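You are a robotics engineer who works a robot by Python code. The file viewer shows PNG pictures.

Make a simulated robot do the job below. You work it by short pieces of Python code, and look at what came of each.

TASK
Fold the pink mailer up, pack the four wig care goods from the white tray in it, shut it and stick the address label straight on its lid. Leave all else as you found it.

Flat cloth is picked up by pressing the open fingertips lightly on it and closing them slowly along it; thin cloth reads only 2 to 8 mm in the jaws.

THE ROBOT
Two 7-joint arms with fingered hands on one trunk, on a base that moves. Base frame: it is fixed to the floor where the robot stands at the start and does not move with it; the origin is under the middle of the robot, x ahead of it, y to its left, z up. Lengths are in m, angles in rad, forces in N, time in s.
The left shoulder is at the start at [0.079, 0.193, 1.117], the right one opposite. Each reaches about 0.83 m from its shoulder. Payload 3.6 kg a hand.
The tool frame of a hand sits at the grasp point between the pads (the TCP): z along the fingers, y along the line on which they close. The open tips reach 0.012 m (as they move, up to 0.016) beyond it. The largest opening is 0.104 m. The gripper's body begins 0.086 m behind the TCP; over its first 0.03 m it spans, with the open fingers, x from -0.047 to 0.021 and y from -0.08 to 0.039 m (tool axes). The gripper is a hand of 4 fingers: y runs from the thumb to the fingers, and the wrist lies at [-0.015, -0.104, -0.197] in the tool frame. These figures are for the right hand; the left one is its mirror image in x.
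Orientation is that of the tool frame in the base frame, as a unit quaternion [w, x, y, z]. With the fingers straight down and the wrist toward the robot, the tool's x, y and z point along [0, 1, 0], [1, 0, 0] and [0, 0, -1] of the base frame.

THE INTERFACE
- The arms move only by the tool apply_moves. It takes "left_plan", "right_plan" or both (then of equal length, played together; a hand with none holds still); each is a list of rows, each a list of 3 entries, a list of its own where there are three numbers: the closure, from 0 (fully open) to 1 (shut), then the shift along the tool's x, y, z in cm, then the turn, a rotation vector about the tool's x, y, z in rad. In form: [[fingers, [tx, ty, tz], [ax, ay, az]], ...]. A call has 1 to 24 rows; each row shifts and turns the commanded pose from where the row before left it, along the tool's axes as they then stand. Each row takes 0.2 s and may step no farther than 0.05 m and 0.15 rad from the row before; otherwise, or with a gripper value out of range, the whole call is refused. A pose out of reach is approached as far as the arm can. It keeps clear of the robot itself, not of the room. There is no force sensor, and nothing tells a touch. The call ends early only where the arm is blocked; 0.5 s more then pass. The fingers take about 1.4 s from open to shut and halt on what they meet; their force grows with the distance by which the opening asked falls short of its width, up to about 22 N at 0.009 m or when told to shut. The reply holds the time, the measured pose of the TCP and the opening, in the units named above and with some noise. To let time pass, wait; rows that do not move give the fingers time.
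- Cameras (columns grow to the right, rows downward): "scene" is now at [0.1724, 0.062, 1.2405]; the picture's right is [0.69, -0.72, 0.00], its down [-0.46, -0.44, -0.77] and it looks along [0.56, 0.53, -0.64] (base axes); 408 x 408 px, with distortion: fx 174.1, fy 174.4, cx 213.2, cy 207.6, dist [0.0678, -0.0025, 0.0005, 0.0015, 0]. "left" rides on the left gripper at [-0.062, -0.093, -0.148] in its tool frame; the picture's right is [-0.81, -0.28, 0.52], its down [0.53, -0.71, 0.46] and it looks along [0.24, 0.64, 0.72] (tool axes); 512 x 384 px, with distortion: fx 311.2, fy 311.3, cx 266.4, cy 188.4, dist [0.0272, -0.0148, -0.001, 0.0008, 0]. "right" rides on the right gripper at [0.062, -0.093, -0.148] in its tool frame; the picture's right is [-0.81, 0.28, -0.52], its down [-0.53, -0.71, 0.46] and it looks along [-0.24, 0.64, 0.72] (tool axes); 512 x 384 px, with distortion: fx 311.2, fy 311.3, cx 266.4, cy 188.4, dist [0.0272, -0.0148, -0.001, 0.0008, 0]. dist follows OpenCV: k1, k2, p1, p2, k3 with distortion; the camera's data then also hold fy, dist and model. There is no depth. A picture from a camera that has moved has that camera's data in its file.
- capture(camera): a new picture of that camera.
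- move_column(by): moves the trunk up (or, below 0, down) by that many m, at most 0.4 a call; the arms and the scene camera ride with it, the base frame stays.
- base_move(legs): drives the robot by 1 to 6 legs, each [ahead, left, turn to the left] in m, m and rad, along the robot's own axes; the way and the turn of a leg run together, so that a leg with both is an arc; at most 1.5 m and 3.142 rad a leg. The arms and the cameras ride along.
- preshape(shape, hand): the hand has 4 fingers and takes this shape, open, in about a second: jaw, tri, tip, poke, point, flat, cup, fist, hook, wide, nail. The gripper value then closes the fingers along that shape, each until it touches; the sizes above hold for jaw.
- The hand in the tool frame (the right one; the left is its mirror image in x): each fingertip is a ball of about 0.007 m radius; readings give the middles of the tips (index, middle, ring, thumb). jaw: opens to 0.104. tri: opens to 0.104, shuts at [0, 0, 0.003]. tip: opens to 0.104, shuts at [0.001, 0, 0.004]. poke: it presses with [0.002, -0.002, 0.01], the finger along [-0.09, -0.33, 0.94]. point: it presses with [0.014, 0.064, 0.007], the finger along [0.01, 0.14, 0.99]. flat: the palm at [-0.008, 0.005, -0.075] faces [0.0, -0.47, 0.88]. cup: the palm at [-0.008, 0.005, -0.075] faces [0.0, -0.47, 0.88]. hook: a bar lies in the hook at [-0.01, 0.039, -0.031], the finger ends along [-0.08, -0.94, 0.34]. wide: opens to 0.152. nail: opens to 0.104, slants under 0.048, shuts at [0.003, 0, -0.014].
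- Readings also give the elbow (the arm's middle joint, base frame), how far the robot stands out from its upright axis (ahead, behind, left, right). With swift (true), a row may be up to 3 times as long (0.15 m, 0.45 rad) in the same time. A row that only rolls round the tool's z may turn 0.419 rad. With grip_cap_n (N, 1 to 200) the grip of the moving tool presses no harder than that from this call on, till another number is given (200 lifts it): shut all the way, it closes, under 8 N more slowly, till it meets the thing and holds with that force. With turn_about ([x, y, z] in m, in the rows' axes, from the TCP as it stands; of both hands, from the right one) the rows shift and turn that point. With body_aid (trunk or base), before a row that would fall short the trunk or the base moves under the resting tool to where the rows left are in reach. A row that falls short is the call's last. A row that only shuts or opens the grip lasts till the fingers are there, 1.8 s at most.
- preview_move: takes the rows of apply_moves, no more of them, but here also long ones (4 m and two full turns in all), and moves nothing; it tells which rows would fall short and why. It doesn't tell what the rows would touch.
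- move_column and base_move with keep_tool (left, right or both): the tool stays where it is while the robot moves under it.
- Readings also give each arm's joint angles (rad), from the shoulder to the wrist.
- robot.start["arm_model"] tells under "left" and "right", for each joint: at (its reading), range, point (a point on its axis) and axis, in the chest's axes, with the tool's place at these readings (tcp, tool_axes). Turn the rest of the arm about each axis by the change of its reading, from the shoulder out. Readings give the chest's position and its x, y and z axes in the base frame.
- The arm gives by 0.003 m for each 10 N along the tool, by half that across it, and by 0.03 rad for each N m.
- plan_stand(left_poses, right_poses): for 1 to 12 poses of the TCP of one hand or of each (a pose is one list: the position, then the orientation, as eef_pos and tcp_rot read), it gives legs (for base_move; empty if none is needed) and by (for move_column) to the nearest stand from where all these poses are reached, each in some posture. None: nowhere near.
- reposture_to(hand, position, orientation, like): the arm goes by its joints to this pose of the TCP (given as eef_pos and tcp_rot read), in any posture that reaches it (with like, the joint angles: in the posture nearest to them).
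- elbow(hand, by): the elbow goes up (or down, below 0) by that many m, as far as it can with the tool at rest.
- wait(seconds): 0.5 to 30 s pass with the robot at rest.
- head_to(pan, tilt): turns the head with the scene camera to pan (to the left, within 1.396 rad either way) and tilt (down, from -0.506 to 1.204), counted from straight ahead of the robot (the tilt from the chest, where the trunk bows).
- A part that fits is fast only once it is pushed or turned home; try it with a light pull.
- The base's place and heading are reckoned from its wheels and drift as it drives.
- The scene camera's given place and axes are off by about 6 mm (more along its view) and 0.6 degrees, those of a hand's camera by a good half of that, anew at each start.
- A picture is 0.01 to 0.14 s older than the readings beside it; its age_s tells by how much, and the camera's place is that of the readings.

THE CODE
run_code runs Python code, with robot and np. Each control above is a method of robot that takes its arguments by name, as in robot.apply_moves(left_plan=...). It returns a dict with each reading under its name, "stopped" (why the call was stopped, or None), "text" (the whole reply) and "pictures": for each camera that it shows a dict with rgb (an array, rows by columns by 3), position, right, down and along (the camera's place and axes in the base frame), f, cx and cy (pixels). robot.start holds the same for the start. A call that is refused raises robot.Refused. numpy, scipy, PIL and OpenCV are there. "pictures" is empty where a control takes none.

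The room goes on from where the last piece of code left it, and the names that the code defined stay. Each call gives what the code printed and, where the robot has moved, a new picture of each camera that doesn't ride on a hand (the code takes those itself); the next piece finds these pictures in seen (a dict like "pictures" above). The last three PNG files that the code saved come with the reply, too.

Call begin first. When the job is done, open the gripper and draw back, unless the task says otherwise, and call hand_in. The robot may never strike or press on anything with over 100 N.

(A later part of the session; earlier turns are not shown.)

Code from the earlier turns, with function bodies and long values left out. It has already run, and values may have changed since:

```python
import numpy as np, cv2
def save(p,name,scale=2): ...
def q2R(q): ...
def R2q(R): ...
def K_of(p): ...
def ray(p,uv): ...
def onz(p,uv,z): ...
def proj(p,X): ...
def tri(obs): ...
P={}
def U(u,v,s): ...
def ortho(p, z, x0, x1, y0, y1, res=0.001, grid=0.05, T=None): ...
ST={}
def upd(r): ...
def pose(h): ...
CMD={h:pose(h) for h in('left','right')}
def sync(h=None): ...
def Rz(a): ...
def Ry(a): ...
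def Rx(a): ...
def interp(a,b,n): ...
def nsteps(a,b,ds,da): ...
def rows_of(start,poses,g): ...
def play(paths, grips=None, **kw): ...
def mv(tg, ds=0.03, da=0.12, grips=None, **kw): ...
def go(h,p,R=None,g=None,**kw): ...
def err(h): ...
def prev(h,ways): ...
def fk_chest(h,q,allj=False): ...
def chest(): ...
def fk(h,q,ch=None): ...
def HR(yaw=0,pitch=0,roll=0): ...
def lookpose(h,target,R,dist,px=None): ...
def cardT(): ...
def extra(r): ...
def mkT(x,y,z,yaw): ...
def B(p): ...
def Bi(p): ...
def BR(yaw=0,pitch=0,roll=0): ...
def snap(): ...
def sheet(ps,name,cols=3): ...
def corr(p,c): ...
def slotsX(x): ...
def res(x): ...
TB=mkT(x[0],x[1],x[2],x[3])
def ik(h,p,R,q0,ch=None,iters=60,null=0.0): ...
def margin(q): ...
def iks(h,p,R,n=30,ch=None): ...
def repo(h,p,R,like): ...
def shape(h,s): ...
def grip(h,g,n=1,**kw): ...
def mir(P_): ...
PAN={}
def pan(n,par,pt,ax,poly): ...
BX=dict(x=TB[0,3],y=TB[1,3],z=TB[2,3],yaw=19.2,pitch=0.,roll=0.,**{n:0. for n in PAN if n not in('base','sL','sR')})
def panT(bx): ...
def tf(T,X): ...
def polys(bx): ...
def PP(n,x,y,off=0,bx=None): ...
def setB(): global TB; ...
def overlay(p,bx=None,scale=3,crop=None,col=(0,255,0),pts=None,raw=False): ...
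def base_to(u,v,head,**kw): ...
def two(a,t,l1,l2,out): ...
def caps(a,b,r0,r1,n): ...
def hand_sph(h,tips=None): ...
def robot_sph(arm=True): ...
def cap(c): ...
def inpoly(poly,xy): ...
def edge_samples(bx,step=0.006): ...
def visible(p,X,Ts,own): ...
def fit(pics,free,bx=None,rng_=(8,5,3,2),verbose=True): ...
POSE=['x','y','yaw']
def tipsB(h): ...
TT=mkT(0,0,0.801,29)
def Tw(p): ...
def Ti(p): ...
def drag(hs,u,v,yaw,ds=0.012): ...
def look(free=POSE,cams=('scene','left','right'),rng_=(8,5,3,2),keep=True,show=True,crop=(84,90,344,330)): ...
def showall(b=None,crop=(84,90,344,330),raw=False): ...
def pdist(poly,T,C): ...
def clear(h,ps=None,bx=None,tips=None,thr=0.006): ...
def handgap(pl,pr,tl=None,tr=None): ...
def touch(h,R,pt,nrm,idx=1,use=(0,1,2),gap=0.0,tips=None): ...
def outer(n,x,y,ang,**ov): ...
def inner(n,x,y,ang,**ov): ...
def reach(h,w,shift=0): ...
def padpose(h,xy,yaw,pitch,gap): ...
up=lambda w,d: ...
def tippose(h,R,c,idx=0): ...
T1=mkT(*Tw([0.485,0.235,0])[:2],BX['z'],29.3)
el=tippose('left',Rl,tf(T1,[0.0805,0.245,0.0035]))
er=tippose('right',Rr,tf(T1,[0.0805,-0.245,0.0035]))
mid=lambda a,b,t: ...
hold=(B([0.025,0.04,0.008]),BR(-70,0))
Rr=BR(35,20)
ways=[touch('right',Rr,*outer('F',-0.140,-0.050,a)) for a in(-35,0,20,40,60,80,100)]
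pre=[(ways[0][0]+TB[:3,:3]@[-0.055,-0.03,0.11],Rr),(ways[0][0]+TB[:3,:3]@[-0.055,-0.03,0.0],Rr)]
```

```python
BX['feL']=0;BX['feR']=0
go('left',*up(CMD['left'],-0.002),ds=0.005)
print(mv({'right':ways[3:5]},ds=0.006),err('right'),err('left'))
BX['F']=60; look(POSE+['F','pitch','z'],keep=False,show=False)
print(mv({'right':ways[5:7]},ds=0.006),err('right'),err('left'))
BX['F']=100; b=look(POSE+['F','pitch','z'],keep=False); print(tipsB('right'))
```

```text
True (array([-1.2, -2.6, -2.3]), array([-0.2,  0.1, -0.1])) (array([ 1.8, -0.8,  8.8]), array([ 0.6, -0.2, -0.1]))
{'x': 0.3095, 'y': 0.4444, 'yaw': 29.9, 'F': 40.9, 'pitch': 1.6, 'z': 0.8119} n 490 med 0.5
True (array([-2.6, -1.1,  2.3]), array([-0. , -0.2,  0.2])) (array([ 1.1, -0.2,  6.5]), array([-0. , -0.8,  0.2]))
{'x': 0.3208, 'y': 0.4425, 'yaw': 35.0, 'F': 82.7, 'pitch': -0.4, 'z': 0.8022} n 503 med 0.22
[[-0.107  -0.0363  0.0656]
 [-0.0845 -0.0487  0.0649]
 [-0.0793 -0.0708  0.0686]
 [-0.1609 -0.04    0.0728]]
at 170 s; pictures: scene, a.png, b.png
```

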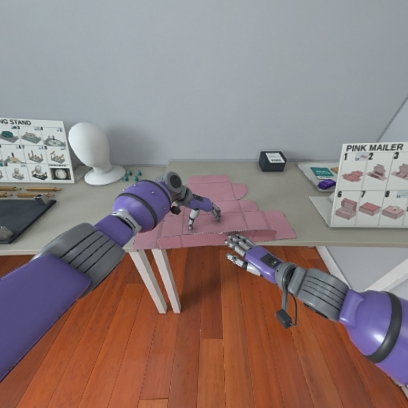

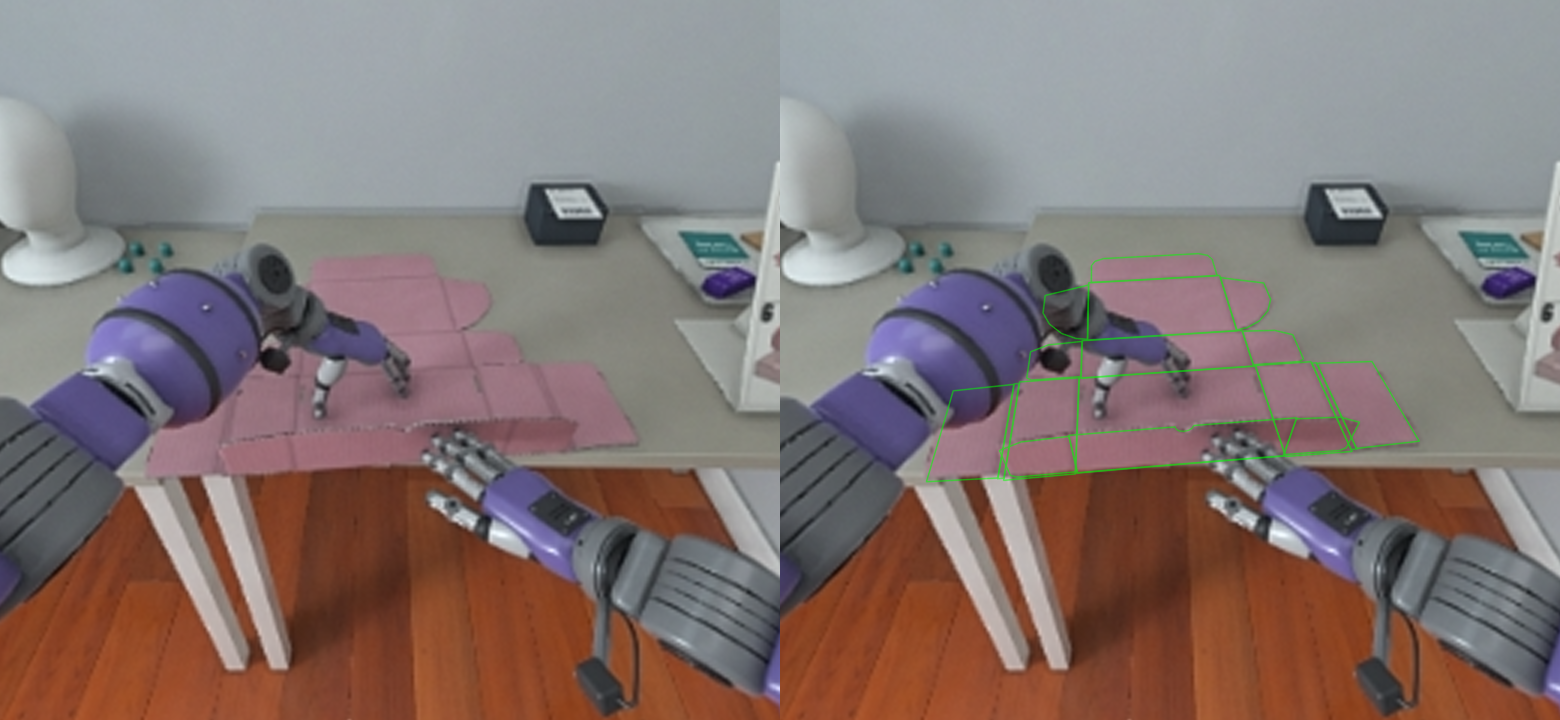

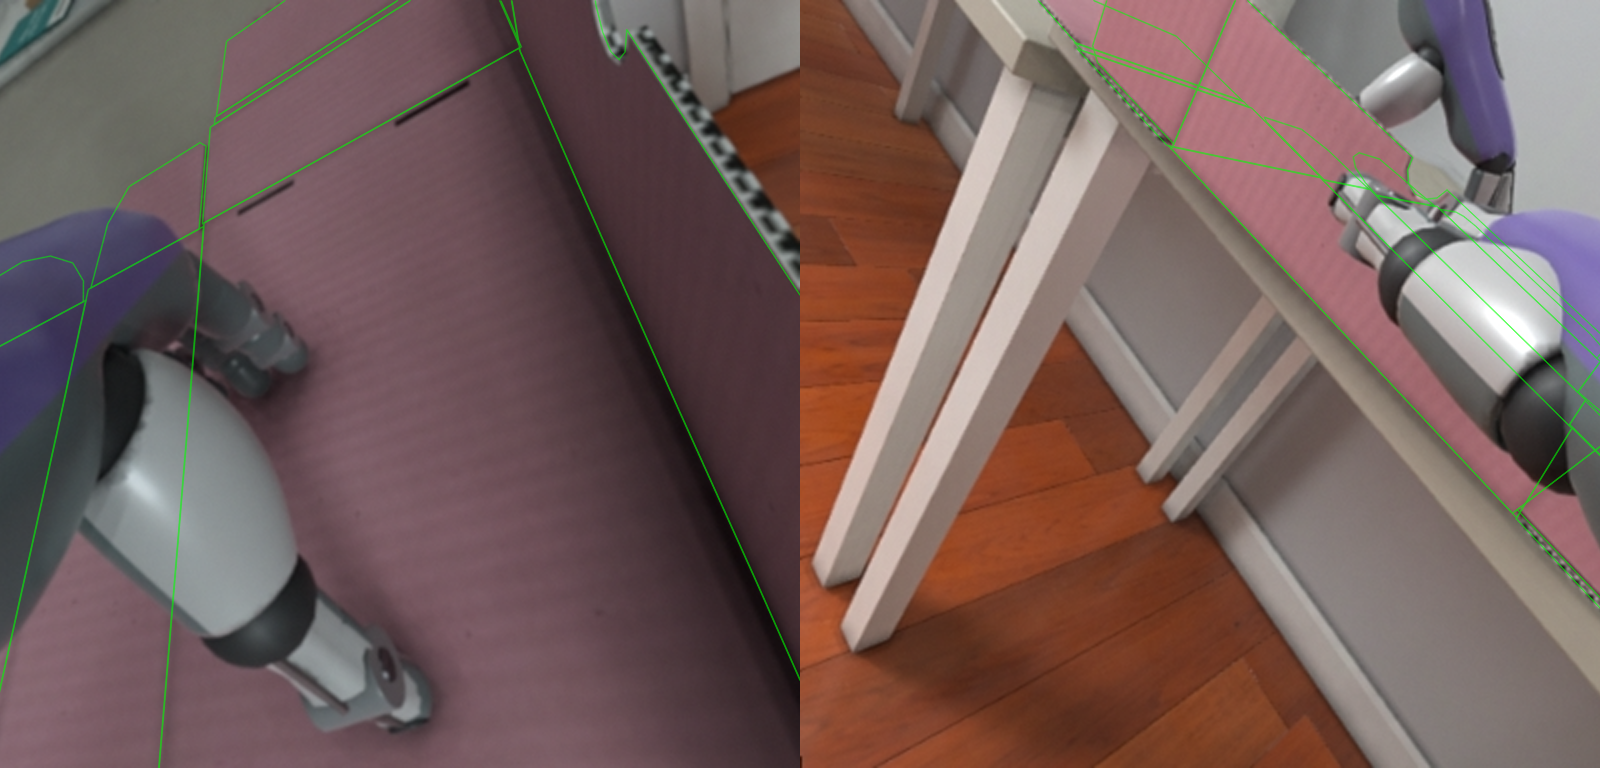

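```python
BX.update(b); BX.update(z=0.8025,pitch=0); setB()
def scan(name,vals,ps,bx=None):
    # coarse 1-D search by edge strength
    bx=dict(bx or BX); out=[]
    labs=[cv2.GaussianBlur(cv2.cvtColor(p['rgb'].astype(np.float32)/255,cv2.COLOR_RGB2Lab),(0,0),0.8) for p in ps]
    for v in vals:
        bx[name]=v; Ts=panT(bx); sub={name}
        for n,d in PAN.items():
            if d['par'] in sub: sub.add(n)
        E=[e for e in edge_samples(bx,0.008) if e[0] in sub]; own=np.array([e[0] for e in E])
        X=np.array([tf(Ts[e[0]],e[1]) for e in E]); X2=np.array([tf(Ts[e[0]],e[1]+e[2]*0.002) for e in E]); sc=0;cnt=0
        for p,lab in zip(ps,labs):
            vis=visible(p,X,Ts,own); uv=proj(p,X); d=proj(p,X2)-uv; d/=np.linalg.norm(d,axis=1,keepdims=True)+1e-9; nr=np.c_[-d[:,1],d[:,0]]*(1.5 if p['name']=='scene' else 4)
            H_,W_=lab.shape[:2]; vis&=(uv[:,0]>4)&(uv[:,0]<W_-5)&(uv[:,1]>4)&(uv[:,1]<H_-5)
            if not vis.any(): continue
            s=lambda G: cv2.remap(lab,G[vis,0:1].astype(np.float32),G[vis,1:2].astype(np.float32),cv2.INTER_LINEAR)[:,0]
            a,c=s(uv+nr),s(uv-nr); g=np.minimum(np.linalg.norm(a-c,axis=1),12)*(np.maximum(a[:,1],c[:,1])>6); sc+=g.sum(); cnt+=len(g)
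        out.append(sc/(cnt+8))
    return vals[int(np.argmax(out))]
def est(names,lo=-10,hi=150,extra_=POSE,cams=('scene','left','right'),**kw):
    look(None,cams,show=False); ps=[P[c[0]] for c in cams]
    for n in names: BX[n]=float(scan(n,np.arange(lo,hi+1,3),ps))
    BX.update(fit(ps,list(extra_)+list(names),rng_=(4,3,2))); setB(); showall(**kw)
print(go('right',CMD['right'][0]+TB[:3,:3]@[-0.09,-0.05,-0.02],ds=0.012))
est(['F']); print(err('left'))
```

```text
True
{'x': 0.3223, 'y': 0.4418, 'yaw': 35.4, 'F': 49.8} n 474 med 0.29
(array([ 0.9, -2.9,  4.3]), array([-0.5, -1. ,  0.1]))
at 175 s; pictures: scene, a.png, b.png
```

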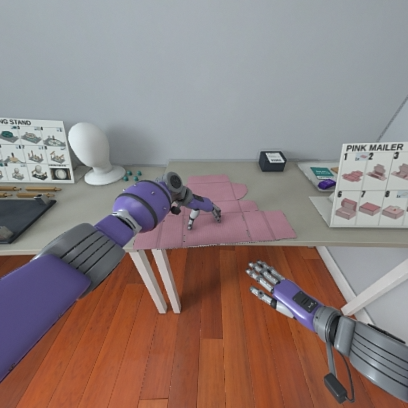

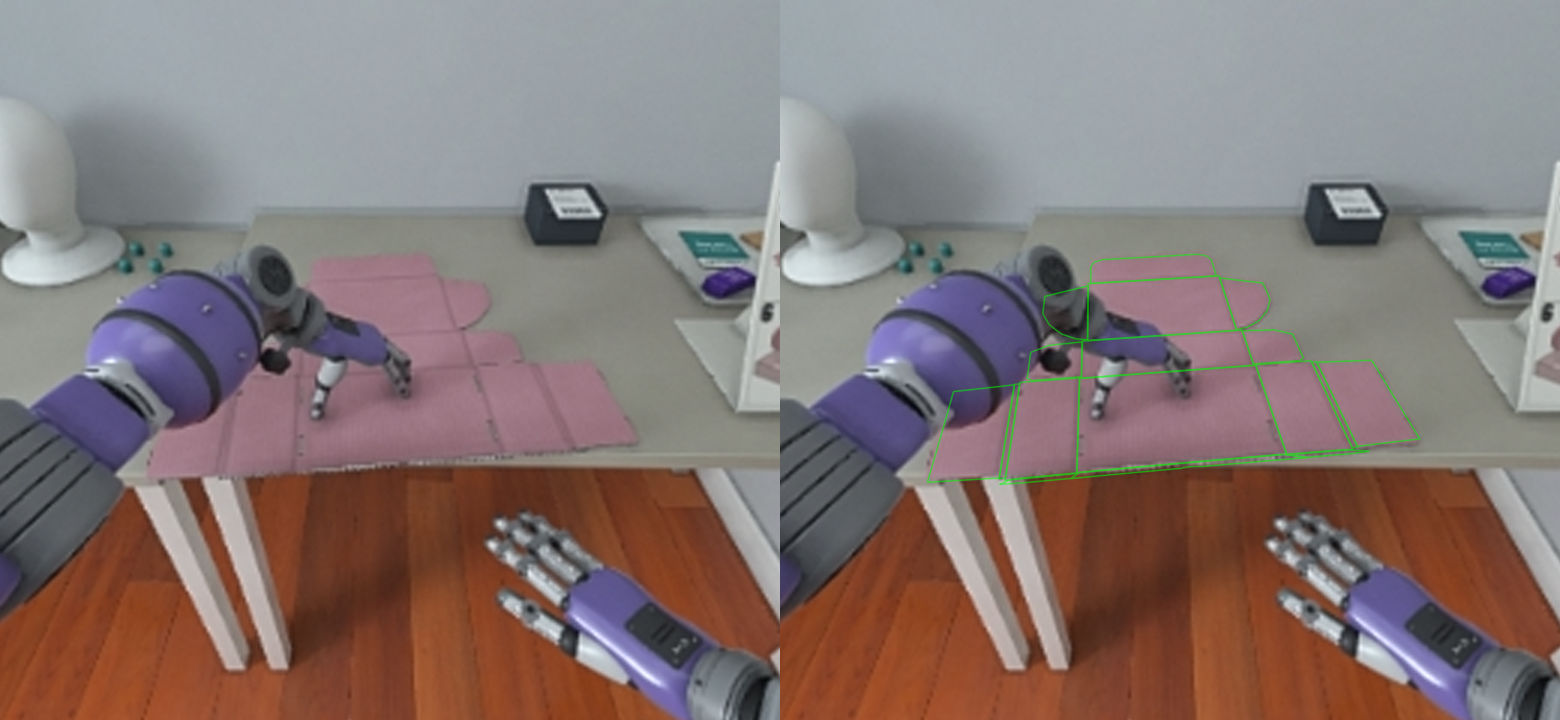

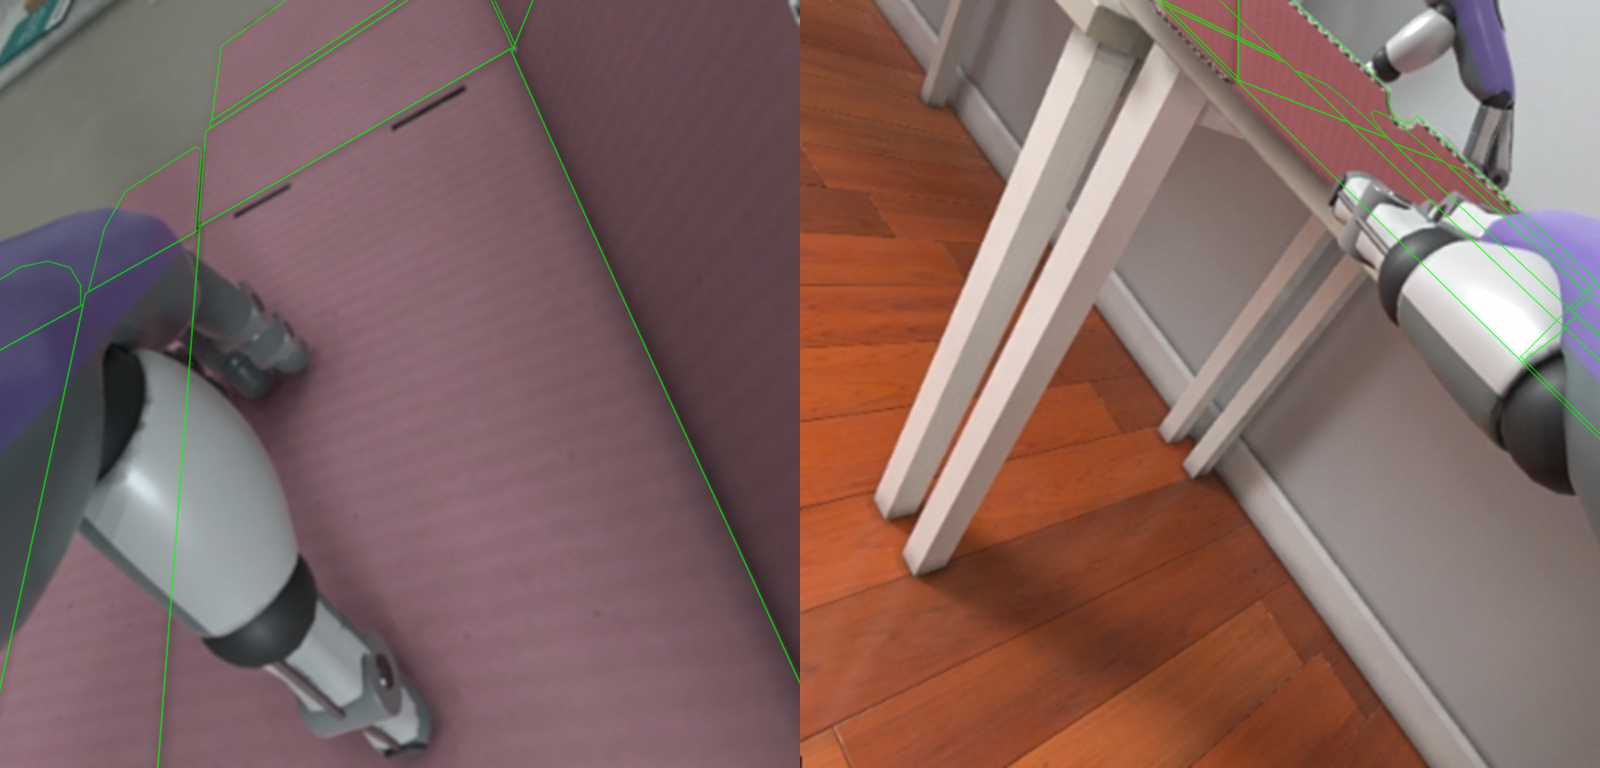

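```python
def outer(n,x,y,ang,**ov):
    b=dict(BX,**{n:ang},**ov); T=panT(b)[n]; return tf(T,[x,y,-0.003]),-T[:3,2]
go('left',*up(CMD['left'],0.04))
go('right',CMD['right'][0]+TT[:3,:3]@[-0.06,-0.03,0])
base_to(-0.09,0.24,29)
est(['F'],30,70)
hold=(B([0.024,-0.005,0.006]),BR(-78,0))
Rr=BR(28,15)
Fw=lambda a:touch('right',Rr,*outer('F',-0.143,-0.018,a))
angs=[30,50,65,80,95,110,122]
ways=[Fw(a) for a in angs]
for a,w in zip(angs,ways): print(a,reach('right',w),clear('right',w,dict(BX,F=max(a,50))),handgap(hold,w))
print(reach('left',hold),clear('left',hold,dict(BX,F=130),thr=0.02))
print(prev('right',ways)); print(prev('left',[up(hold,0.03),hold]))
```

```text
None [] [-0.0941527   0.24061444  0.        ] 29.048960213132737
{'x': 0.3218, 'y': 0.4435, 'yaw': 35.2, 'F': 51.3} n 499 med 0.31
30 0.304 {} ('th', 'f1', 149)
50 0.295 {'F': ('f2', 3)} ('palm', 'f2', 133)
65 0.295 {'F': ('f2', 3)} ('palm', 'f2', 118)
80 0.3 {'F': ('f2', 3)} ('palm', 'f2', 101)
95 0.31 {'F': ('f2', 3)} ('palm', 'f2', 83)
110 0.324 {'F': ('f2', 3)} ('palm', 'f2', 66)
122 0.337 {'F': ('f1', 3)} ('palm', 'f2', 54)
0.567 {'base': ('f1', -4), 'K': ('f2', 10), 'table': ('f1', -1)}
every row is in reach
right fingertips at the last pose, as now bent (base frame): [[0.261, 0.397, 0.866], [0.287, 0.397, 0.863], [0.302, 0.379, 0.866], [0.216, 0.37, 0.878]]
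every row is in reach
left fingertips at the last pose, as now bent (base frame): [[0.383, 0.409, 0.806], [0.395, 0.421, 0.805], [0.407, 0.432, 0.809], [0.301, 0.493, 0.809]]
at 182 s; pictures: scene, a.png, b.png
```

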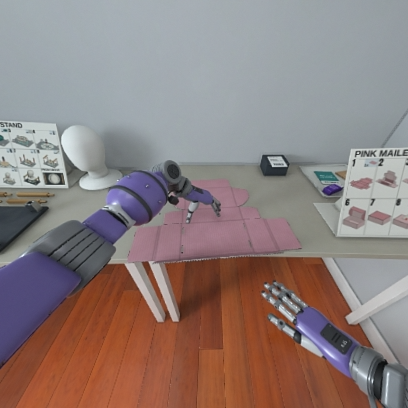

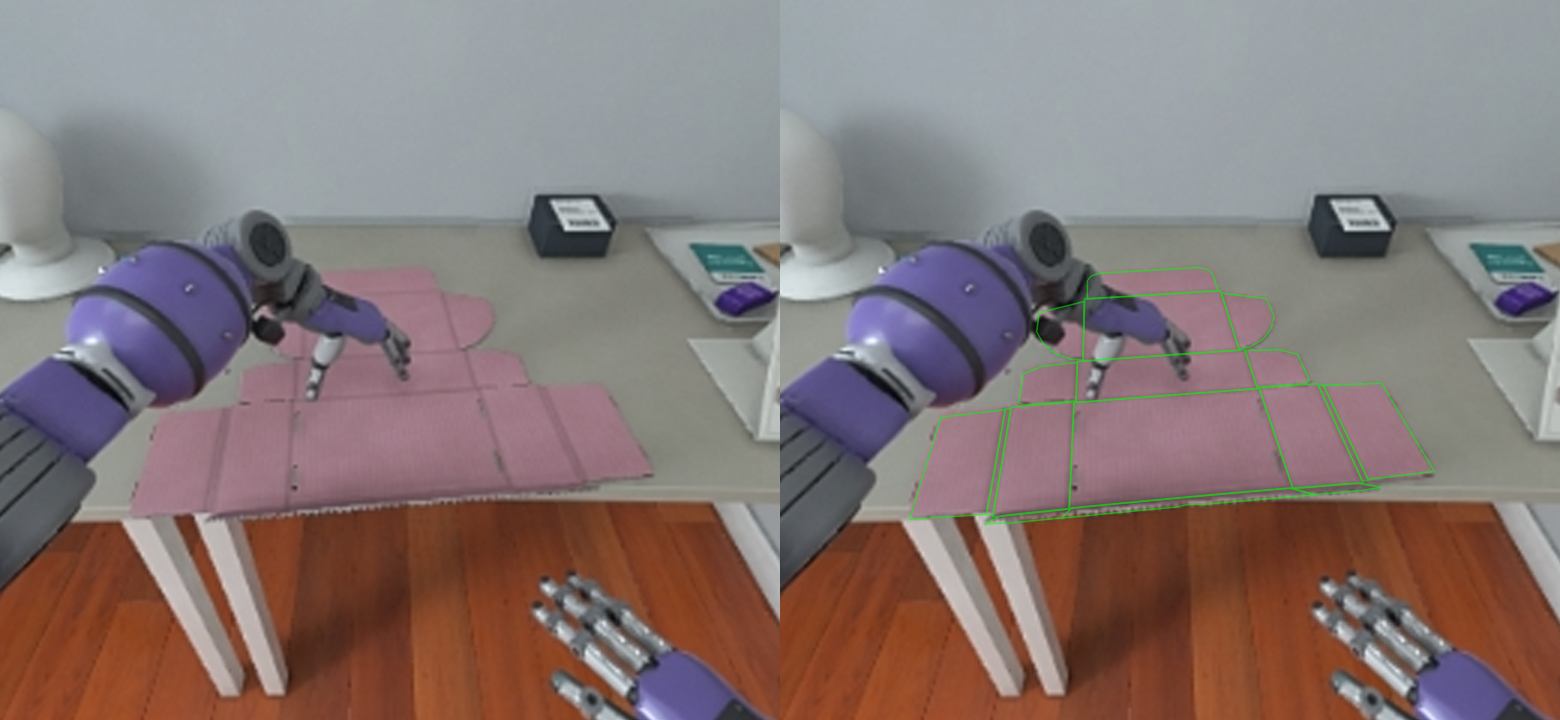

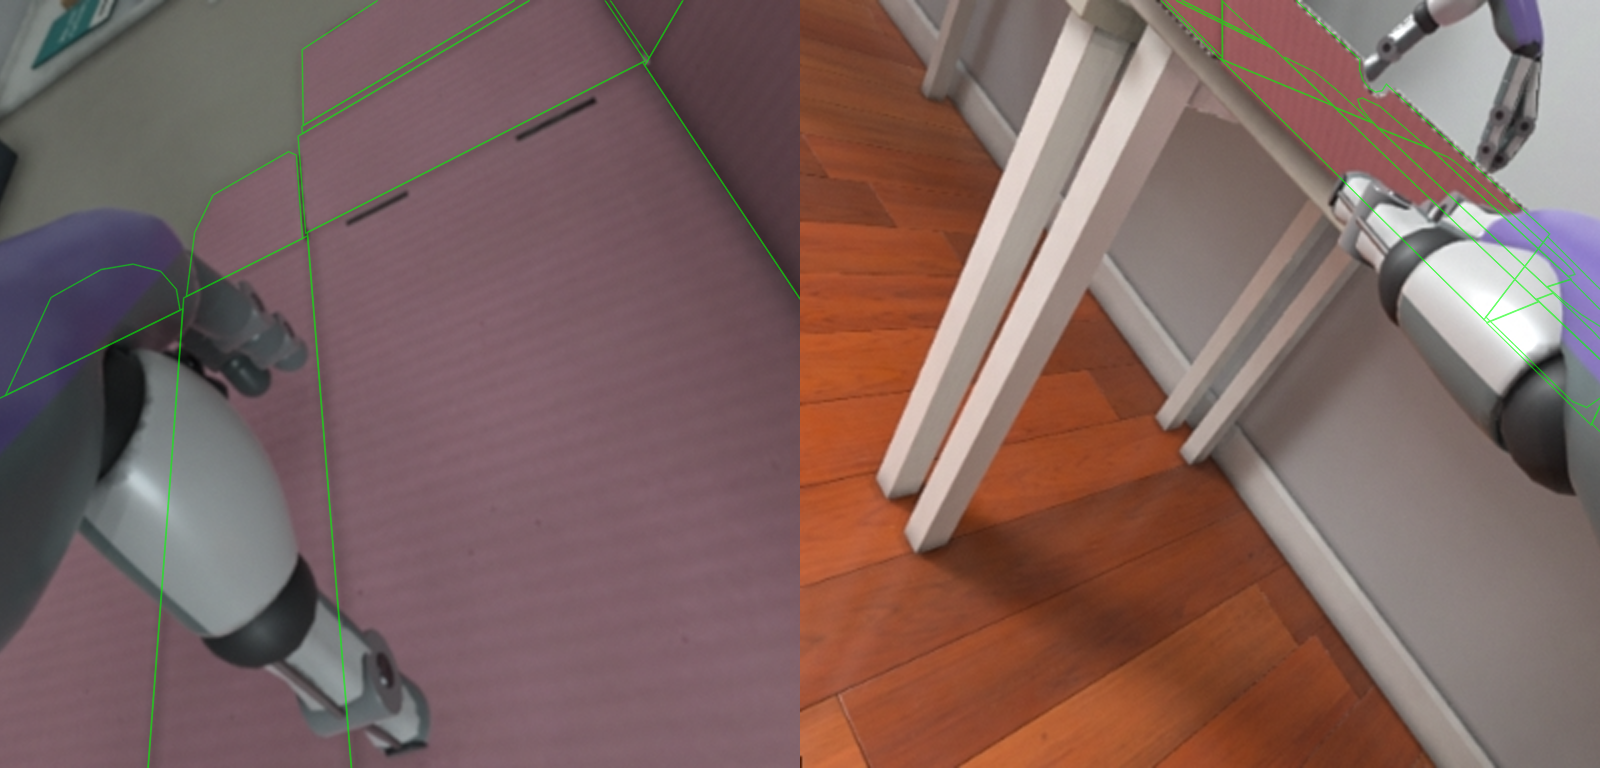

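```python
hold=(B([0.008,-0.012,0.0055]),BR(-78,0)); print(clear('left',hold,dict(BX,F=130),thr=0.03),handgap(hold,ways[-1]))
mv({'left':[up(hold,0.03)],'right':[ways[0]]})
print(go('left',*hold,ds=0.008),err('left'))
print(mv({'right':ways[1:]},ds=0.006),err('right'),err('left'))
BX['F']=115; est(['F'],90,135)
```

```text
{'base': ('f1', -5), 'F': ('th', 11), 'K': ('f2', 26), 'table': ('f1', -2)} ('palm', 'f2', 39)
True (array([ 1. , -0.3,  5.6]), array([-0.2, -0.3,  0. ]))
True (array([-2.5, -0.4, -0.4]), array([-0.1,  0. ,  0.4])) (array([3.1, 0.1, 5.6]), array([-0.2, -0.6,  0.4]))
{'x': 0.3229, 'y': 0.4455, 'yaw': 34.2, 'F': 115.1} n 432 med 0.25
at 192 s; pictures: scene, a.png, b.png
```

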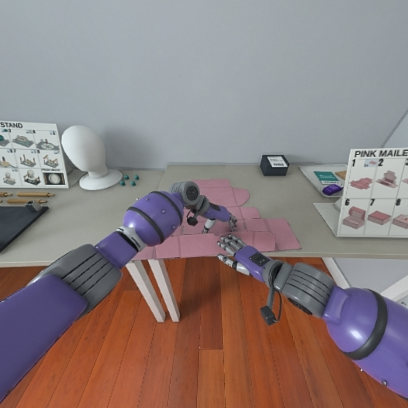

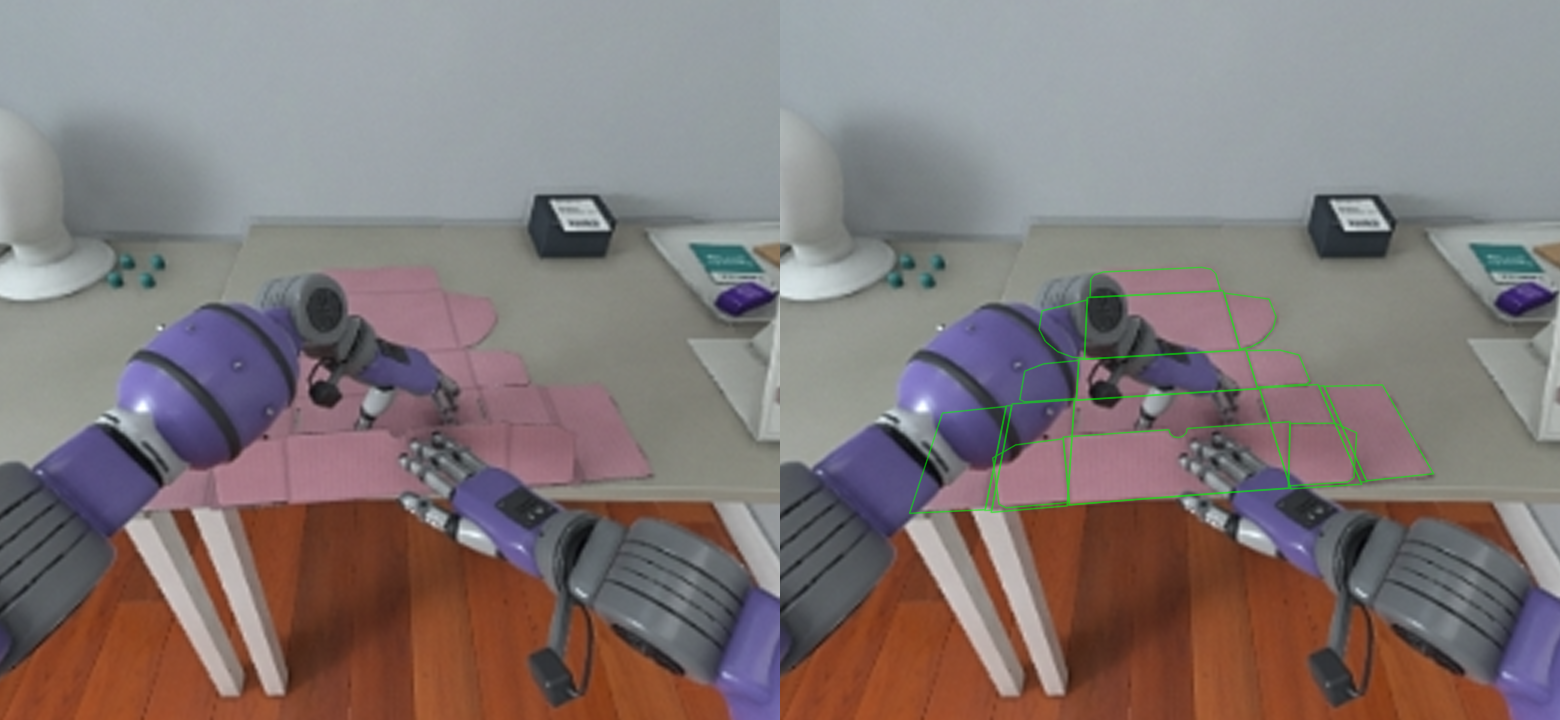

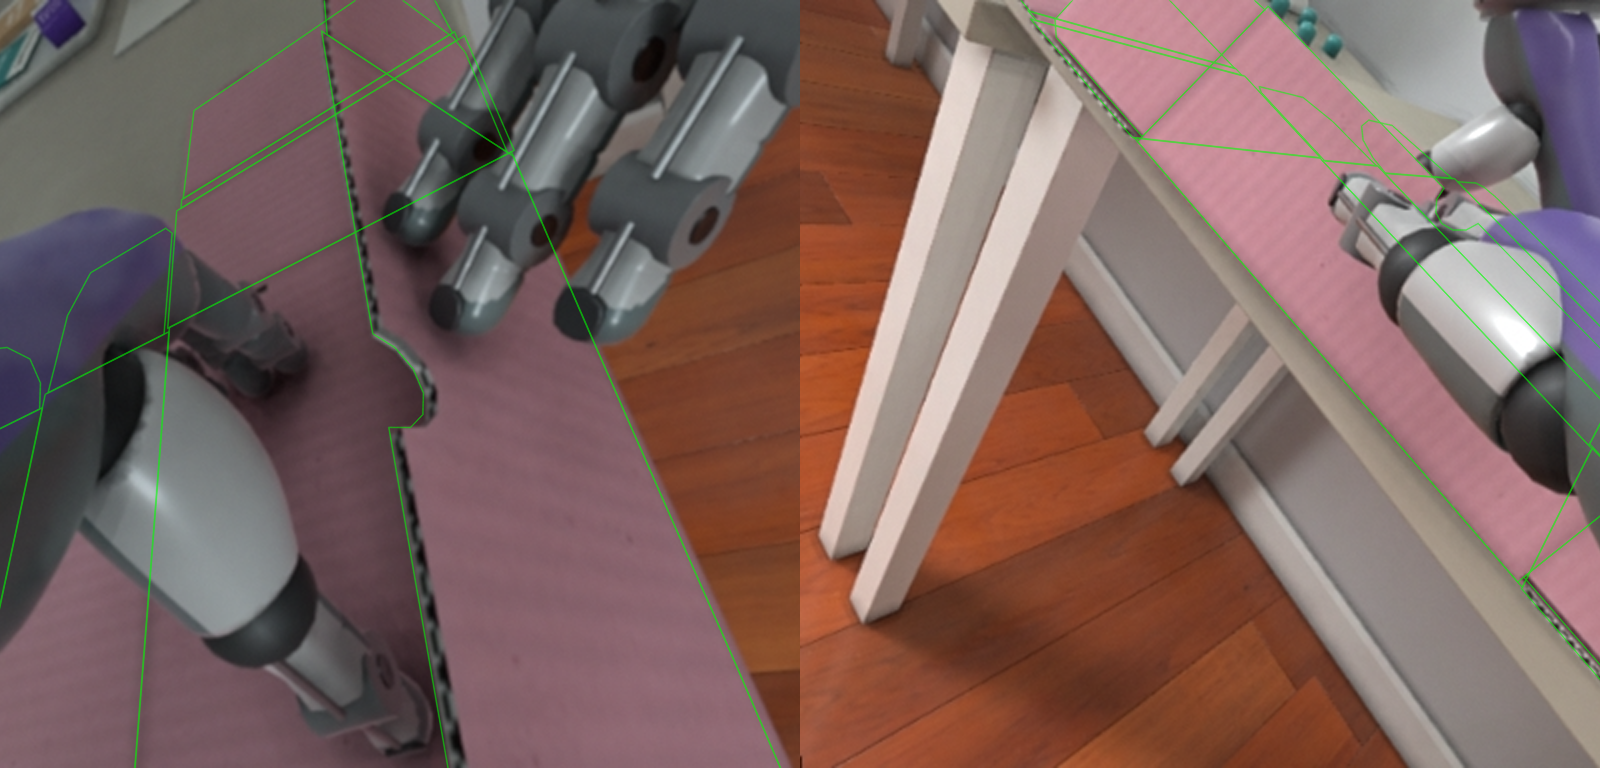

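```python
print(mv({'right':[Fw(a) for a in(110,90,70,55)]},ds=0.012))
est(['F'],60,110)
upd(robot.wait(seconds=5)); est(['F'],60,110)
```

```text
True
{'x': 0.3249, 'y': 0.4444, 'yaw': 34.2, 'F': 55.6} n 404 med 0.26
{'x': 0.3247, 'y': 0.4447, 'yaw': 34.4, 'F': 84.3} n 459 med 0.3
at 204 s; pictures: scene, a.png, b.png
```

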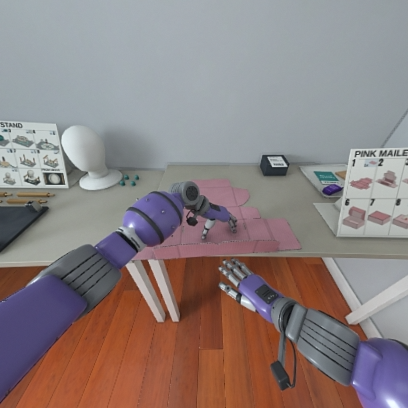

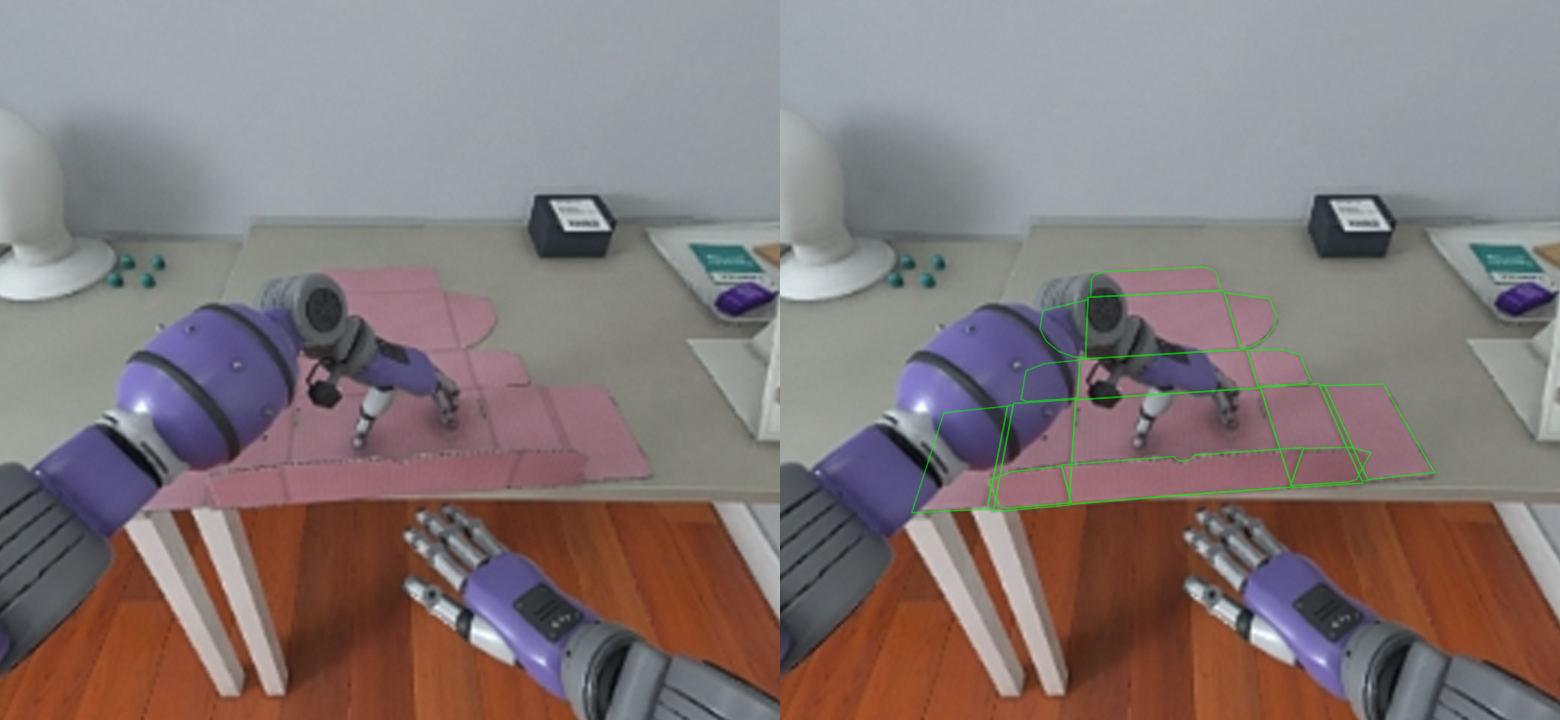

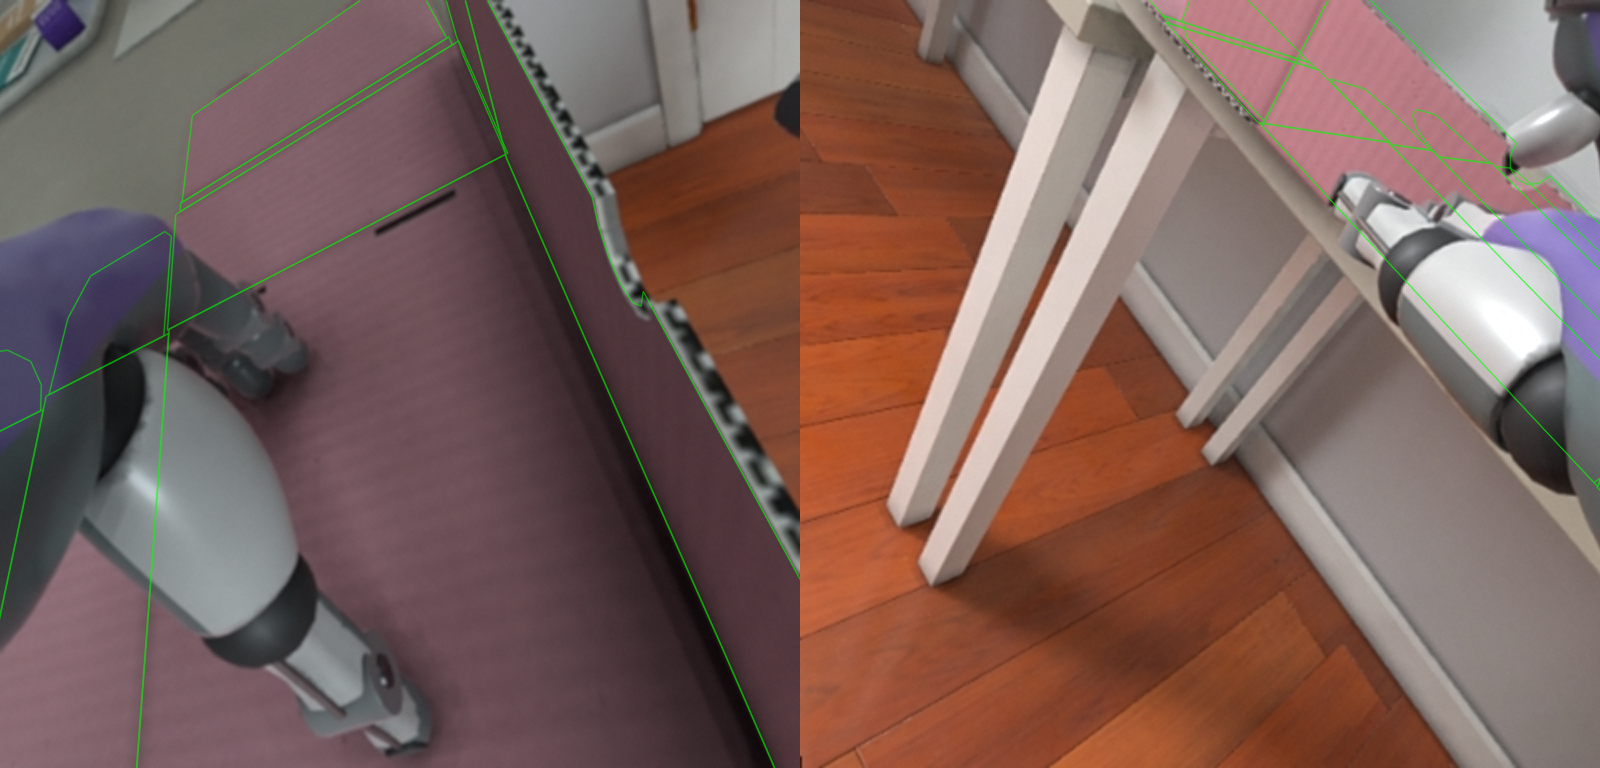

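```python
print(mv({'right':[Fw(a) for a in(75,95,110,124)]},ds=0.008))
BX['F']=119; look(['F'],rng_=(3,2),show=False)
print(mv({'right':[Fw(a) for a in(110,90,70,55)]},ds=0.012))
BX['F']=88; look(POSE+['F'],rng_=(4,3,2))
```

```text
True
{'F': 117.3} n 425 med 0.4
True
{'x': 0.3249, 'y': 0.4449, 'yaw': 34.4, 'F': 88.1} n 458 med 0.27
at 214 s; pictures: scene, a.png, b.png
```

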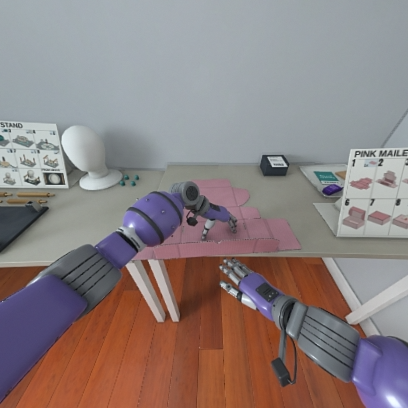

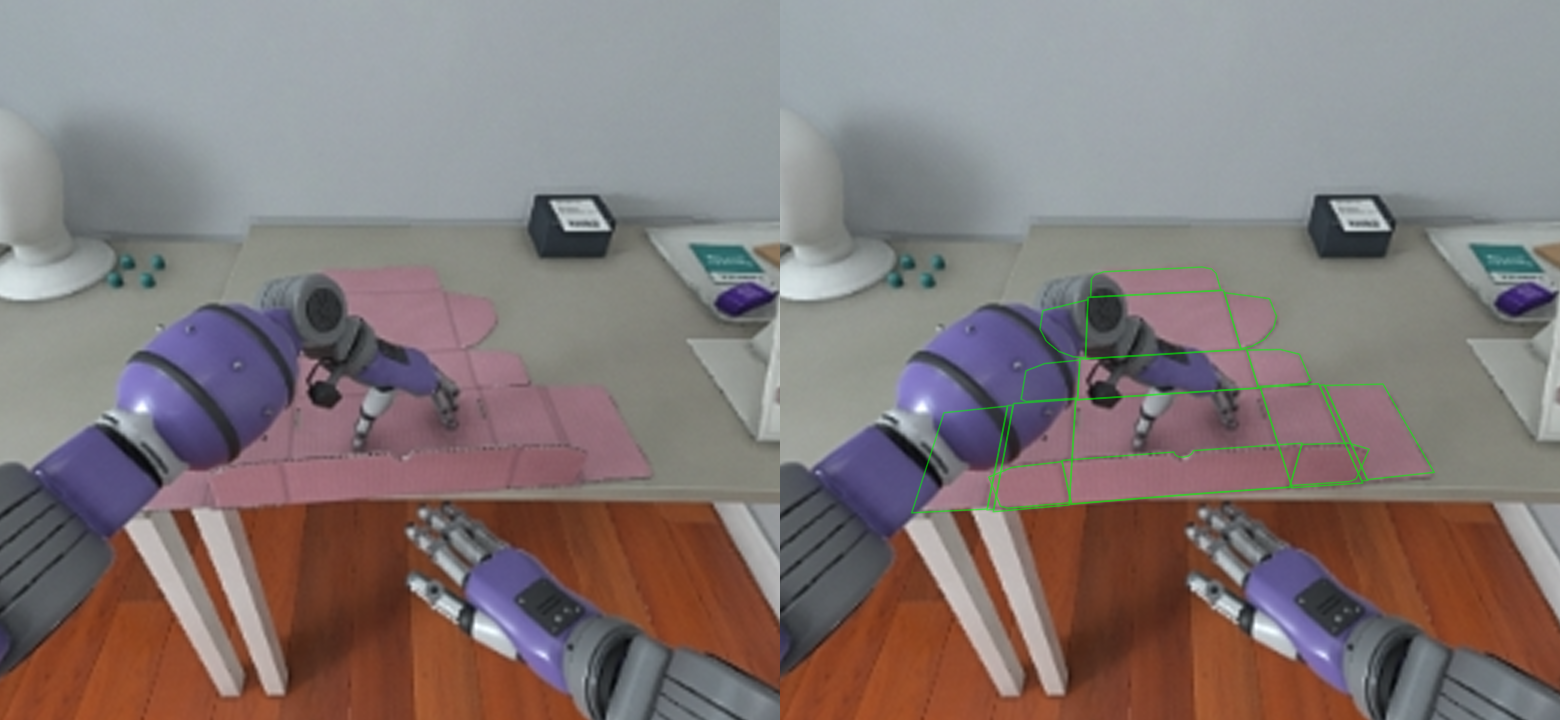

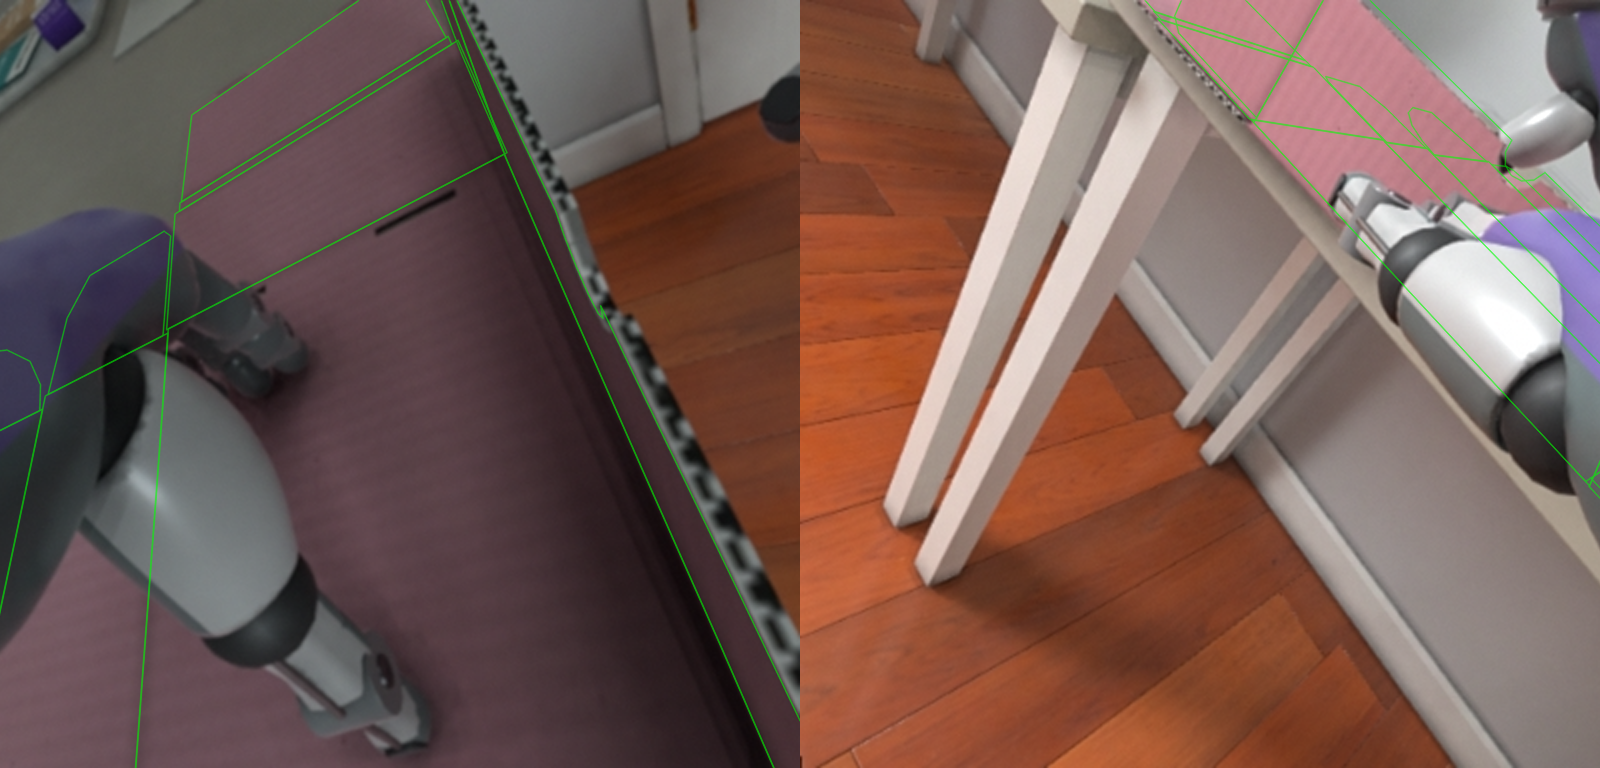

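```python
mv({'left':[up(CMD['left'],0.10)],'right':[(CMD['right'][0]+TT[:3,:3]@[-0.02,-0.12,0.05],None)]})
mv({'right':[(Tw([0.28,-0.08,0.12]),Rz(29)@HR(30,10))]})
grip('left',0.5)
look(POSE+['F'],rng_=(4,3,2),show=False); print(ST['left_width'],ST['left_fingertips'],Ti(B([0,0,0])))
pin=(PP('F',-0.079-0.052,0.0,-0.0015)+TB[:3,:3]@[0,-0.004,0],BR(0,0))
def carry(h,w0,bx0,bx1,n=9):
    out=[]
    for t in np.linspace(0,1,n+1)[1:]:
        b={k:bx0[k]+(bx1[k]-bx0[k])*t for k in('x','y','z','yaw')}
        D=mkT(b['x'],b['y'],b['z'],b['yaw'])@np.linalg.inv(mkT(bx0['x'],bx0['y'],bx0['z'],bx0['yaw']))
        out.append((tf(D,w0[0]),D[:3,:3]@w0[1]))
    return out
def bxat(u,v,yaw): c=Tw([u,v,0]); return dict(BX,x=c[0],y=c[1],yaw=29+yaw)
path=carry('left',pin,BX,bxat(0.525,0.27,-90))
print([reach('left',w) for w in [pin]+path]); print(prev('left',[up(pin,0.06),pin]+path))
```

```text
{'x': 0.3215, 'y': 0.4424, 'yaw': 34.4, 'F': 91.2} n 683 med 0.48
0.0518 [[-0.0061, 0.0335, 0.0041], [0.0111, 0.0328, 0.0047], [0.027, 0.0339, 0.0009], [0.0004, -0.0344, 0.0028]] [0.49562429 0.23107588 0.0027    ]
[0.419, 0.406, 0.402, 0.407, 0.422, 0.445, 0.474, 0.507, 0.542, 0.578]
every row is in reach
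left fingertips at the last pose, as now bent (base frame): [[0.297, 0.526, 0.852], [0.312, 0.534, 0.852], [0.327, 0.541, 0.856], [0.27, 0.588, 0.853]]
at 222 s; pictures: scene
```

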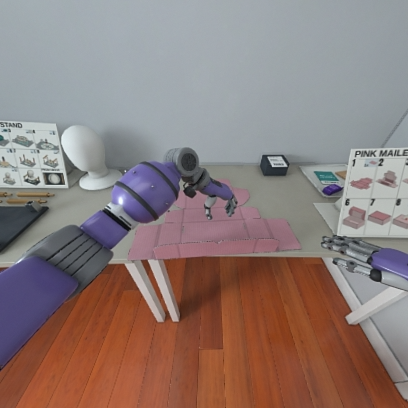

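```python
mv({'left':[up(pin,0.06)]}); mv({'left':[pin]},ds=0.012)
grip('left',1.0); print(ST['left_width'],ST['left_fingertips'])
bx0=dict(BX); bx1=bxat(0.525,0.27,-90)
mv({'left':path[:3]},ds=0.008,da=0.05); print(err('left'))
for k in('x','y','yaw'): BX[k]=bx0[k]+(bx1[k]-bx0[k])/3
look(POSE+['F'],rng_=(12,8,5,3,2)); print(bx0['yaw']+(bx1['yaw']-bx0['yaw'])/3)
```

```text
0.0 [[-0.0049, 0.0044, 0.0029], [0.0116, 0.0053, 0.0032], [0.028, 0.0046, 0.0009], [-0.0006, -0.0084, 0.0032]]
(array([-0.3, -0.8,  2.1]), array([ 0.2, -0.2, -0. ]))
{'x': 0.3567, 'y': 0.4844, 'yaw': 6.8, 'F': 49.7} n 332 med 1.04
2.629433492960242
at 232 s; pictures: scene, a.png, b.png
```

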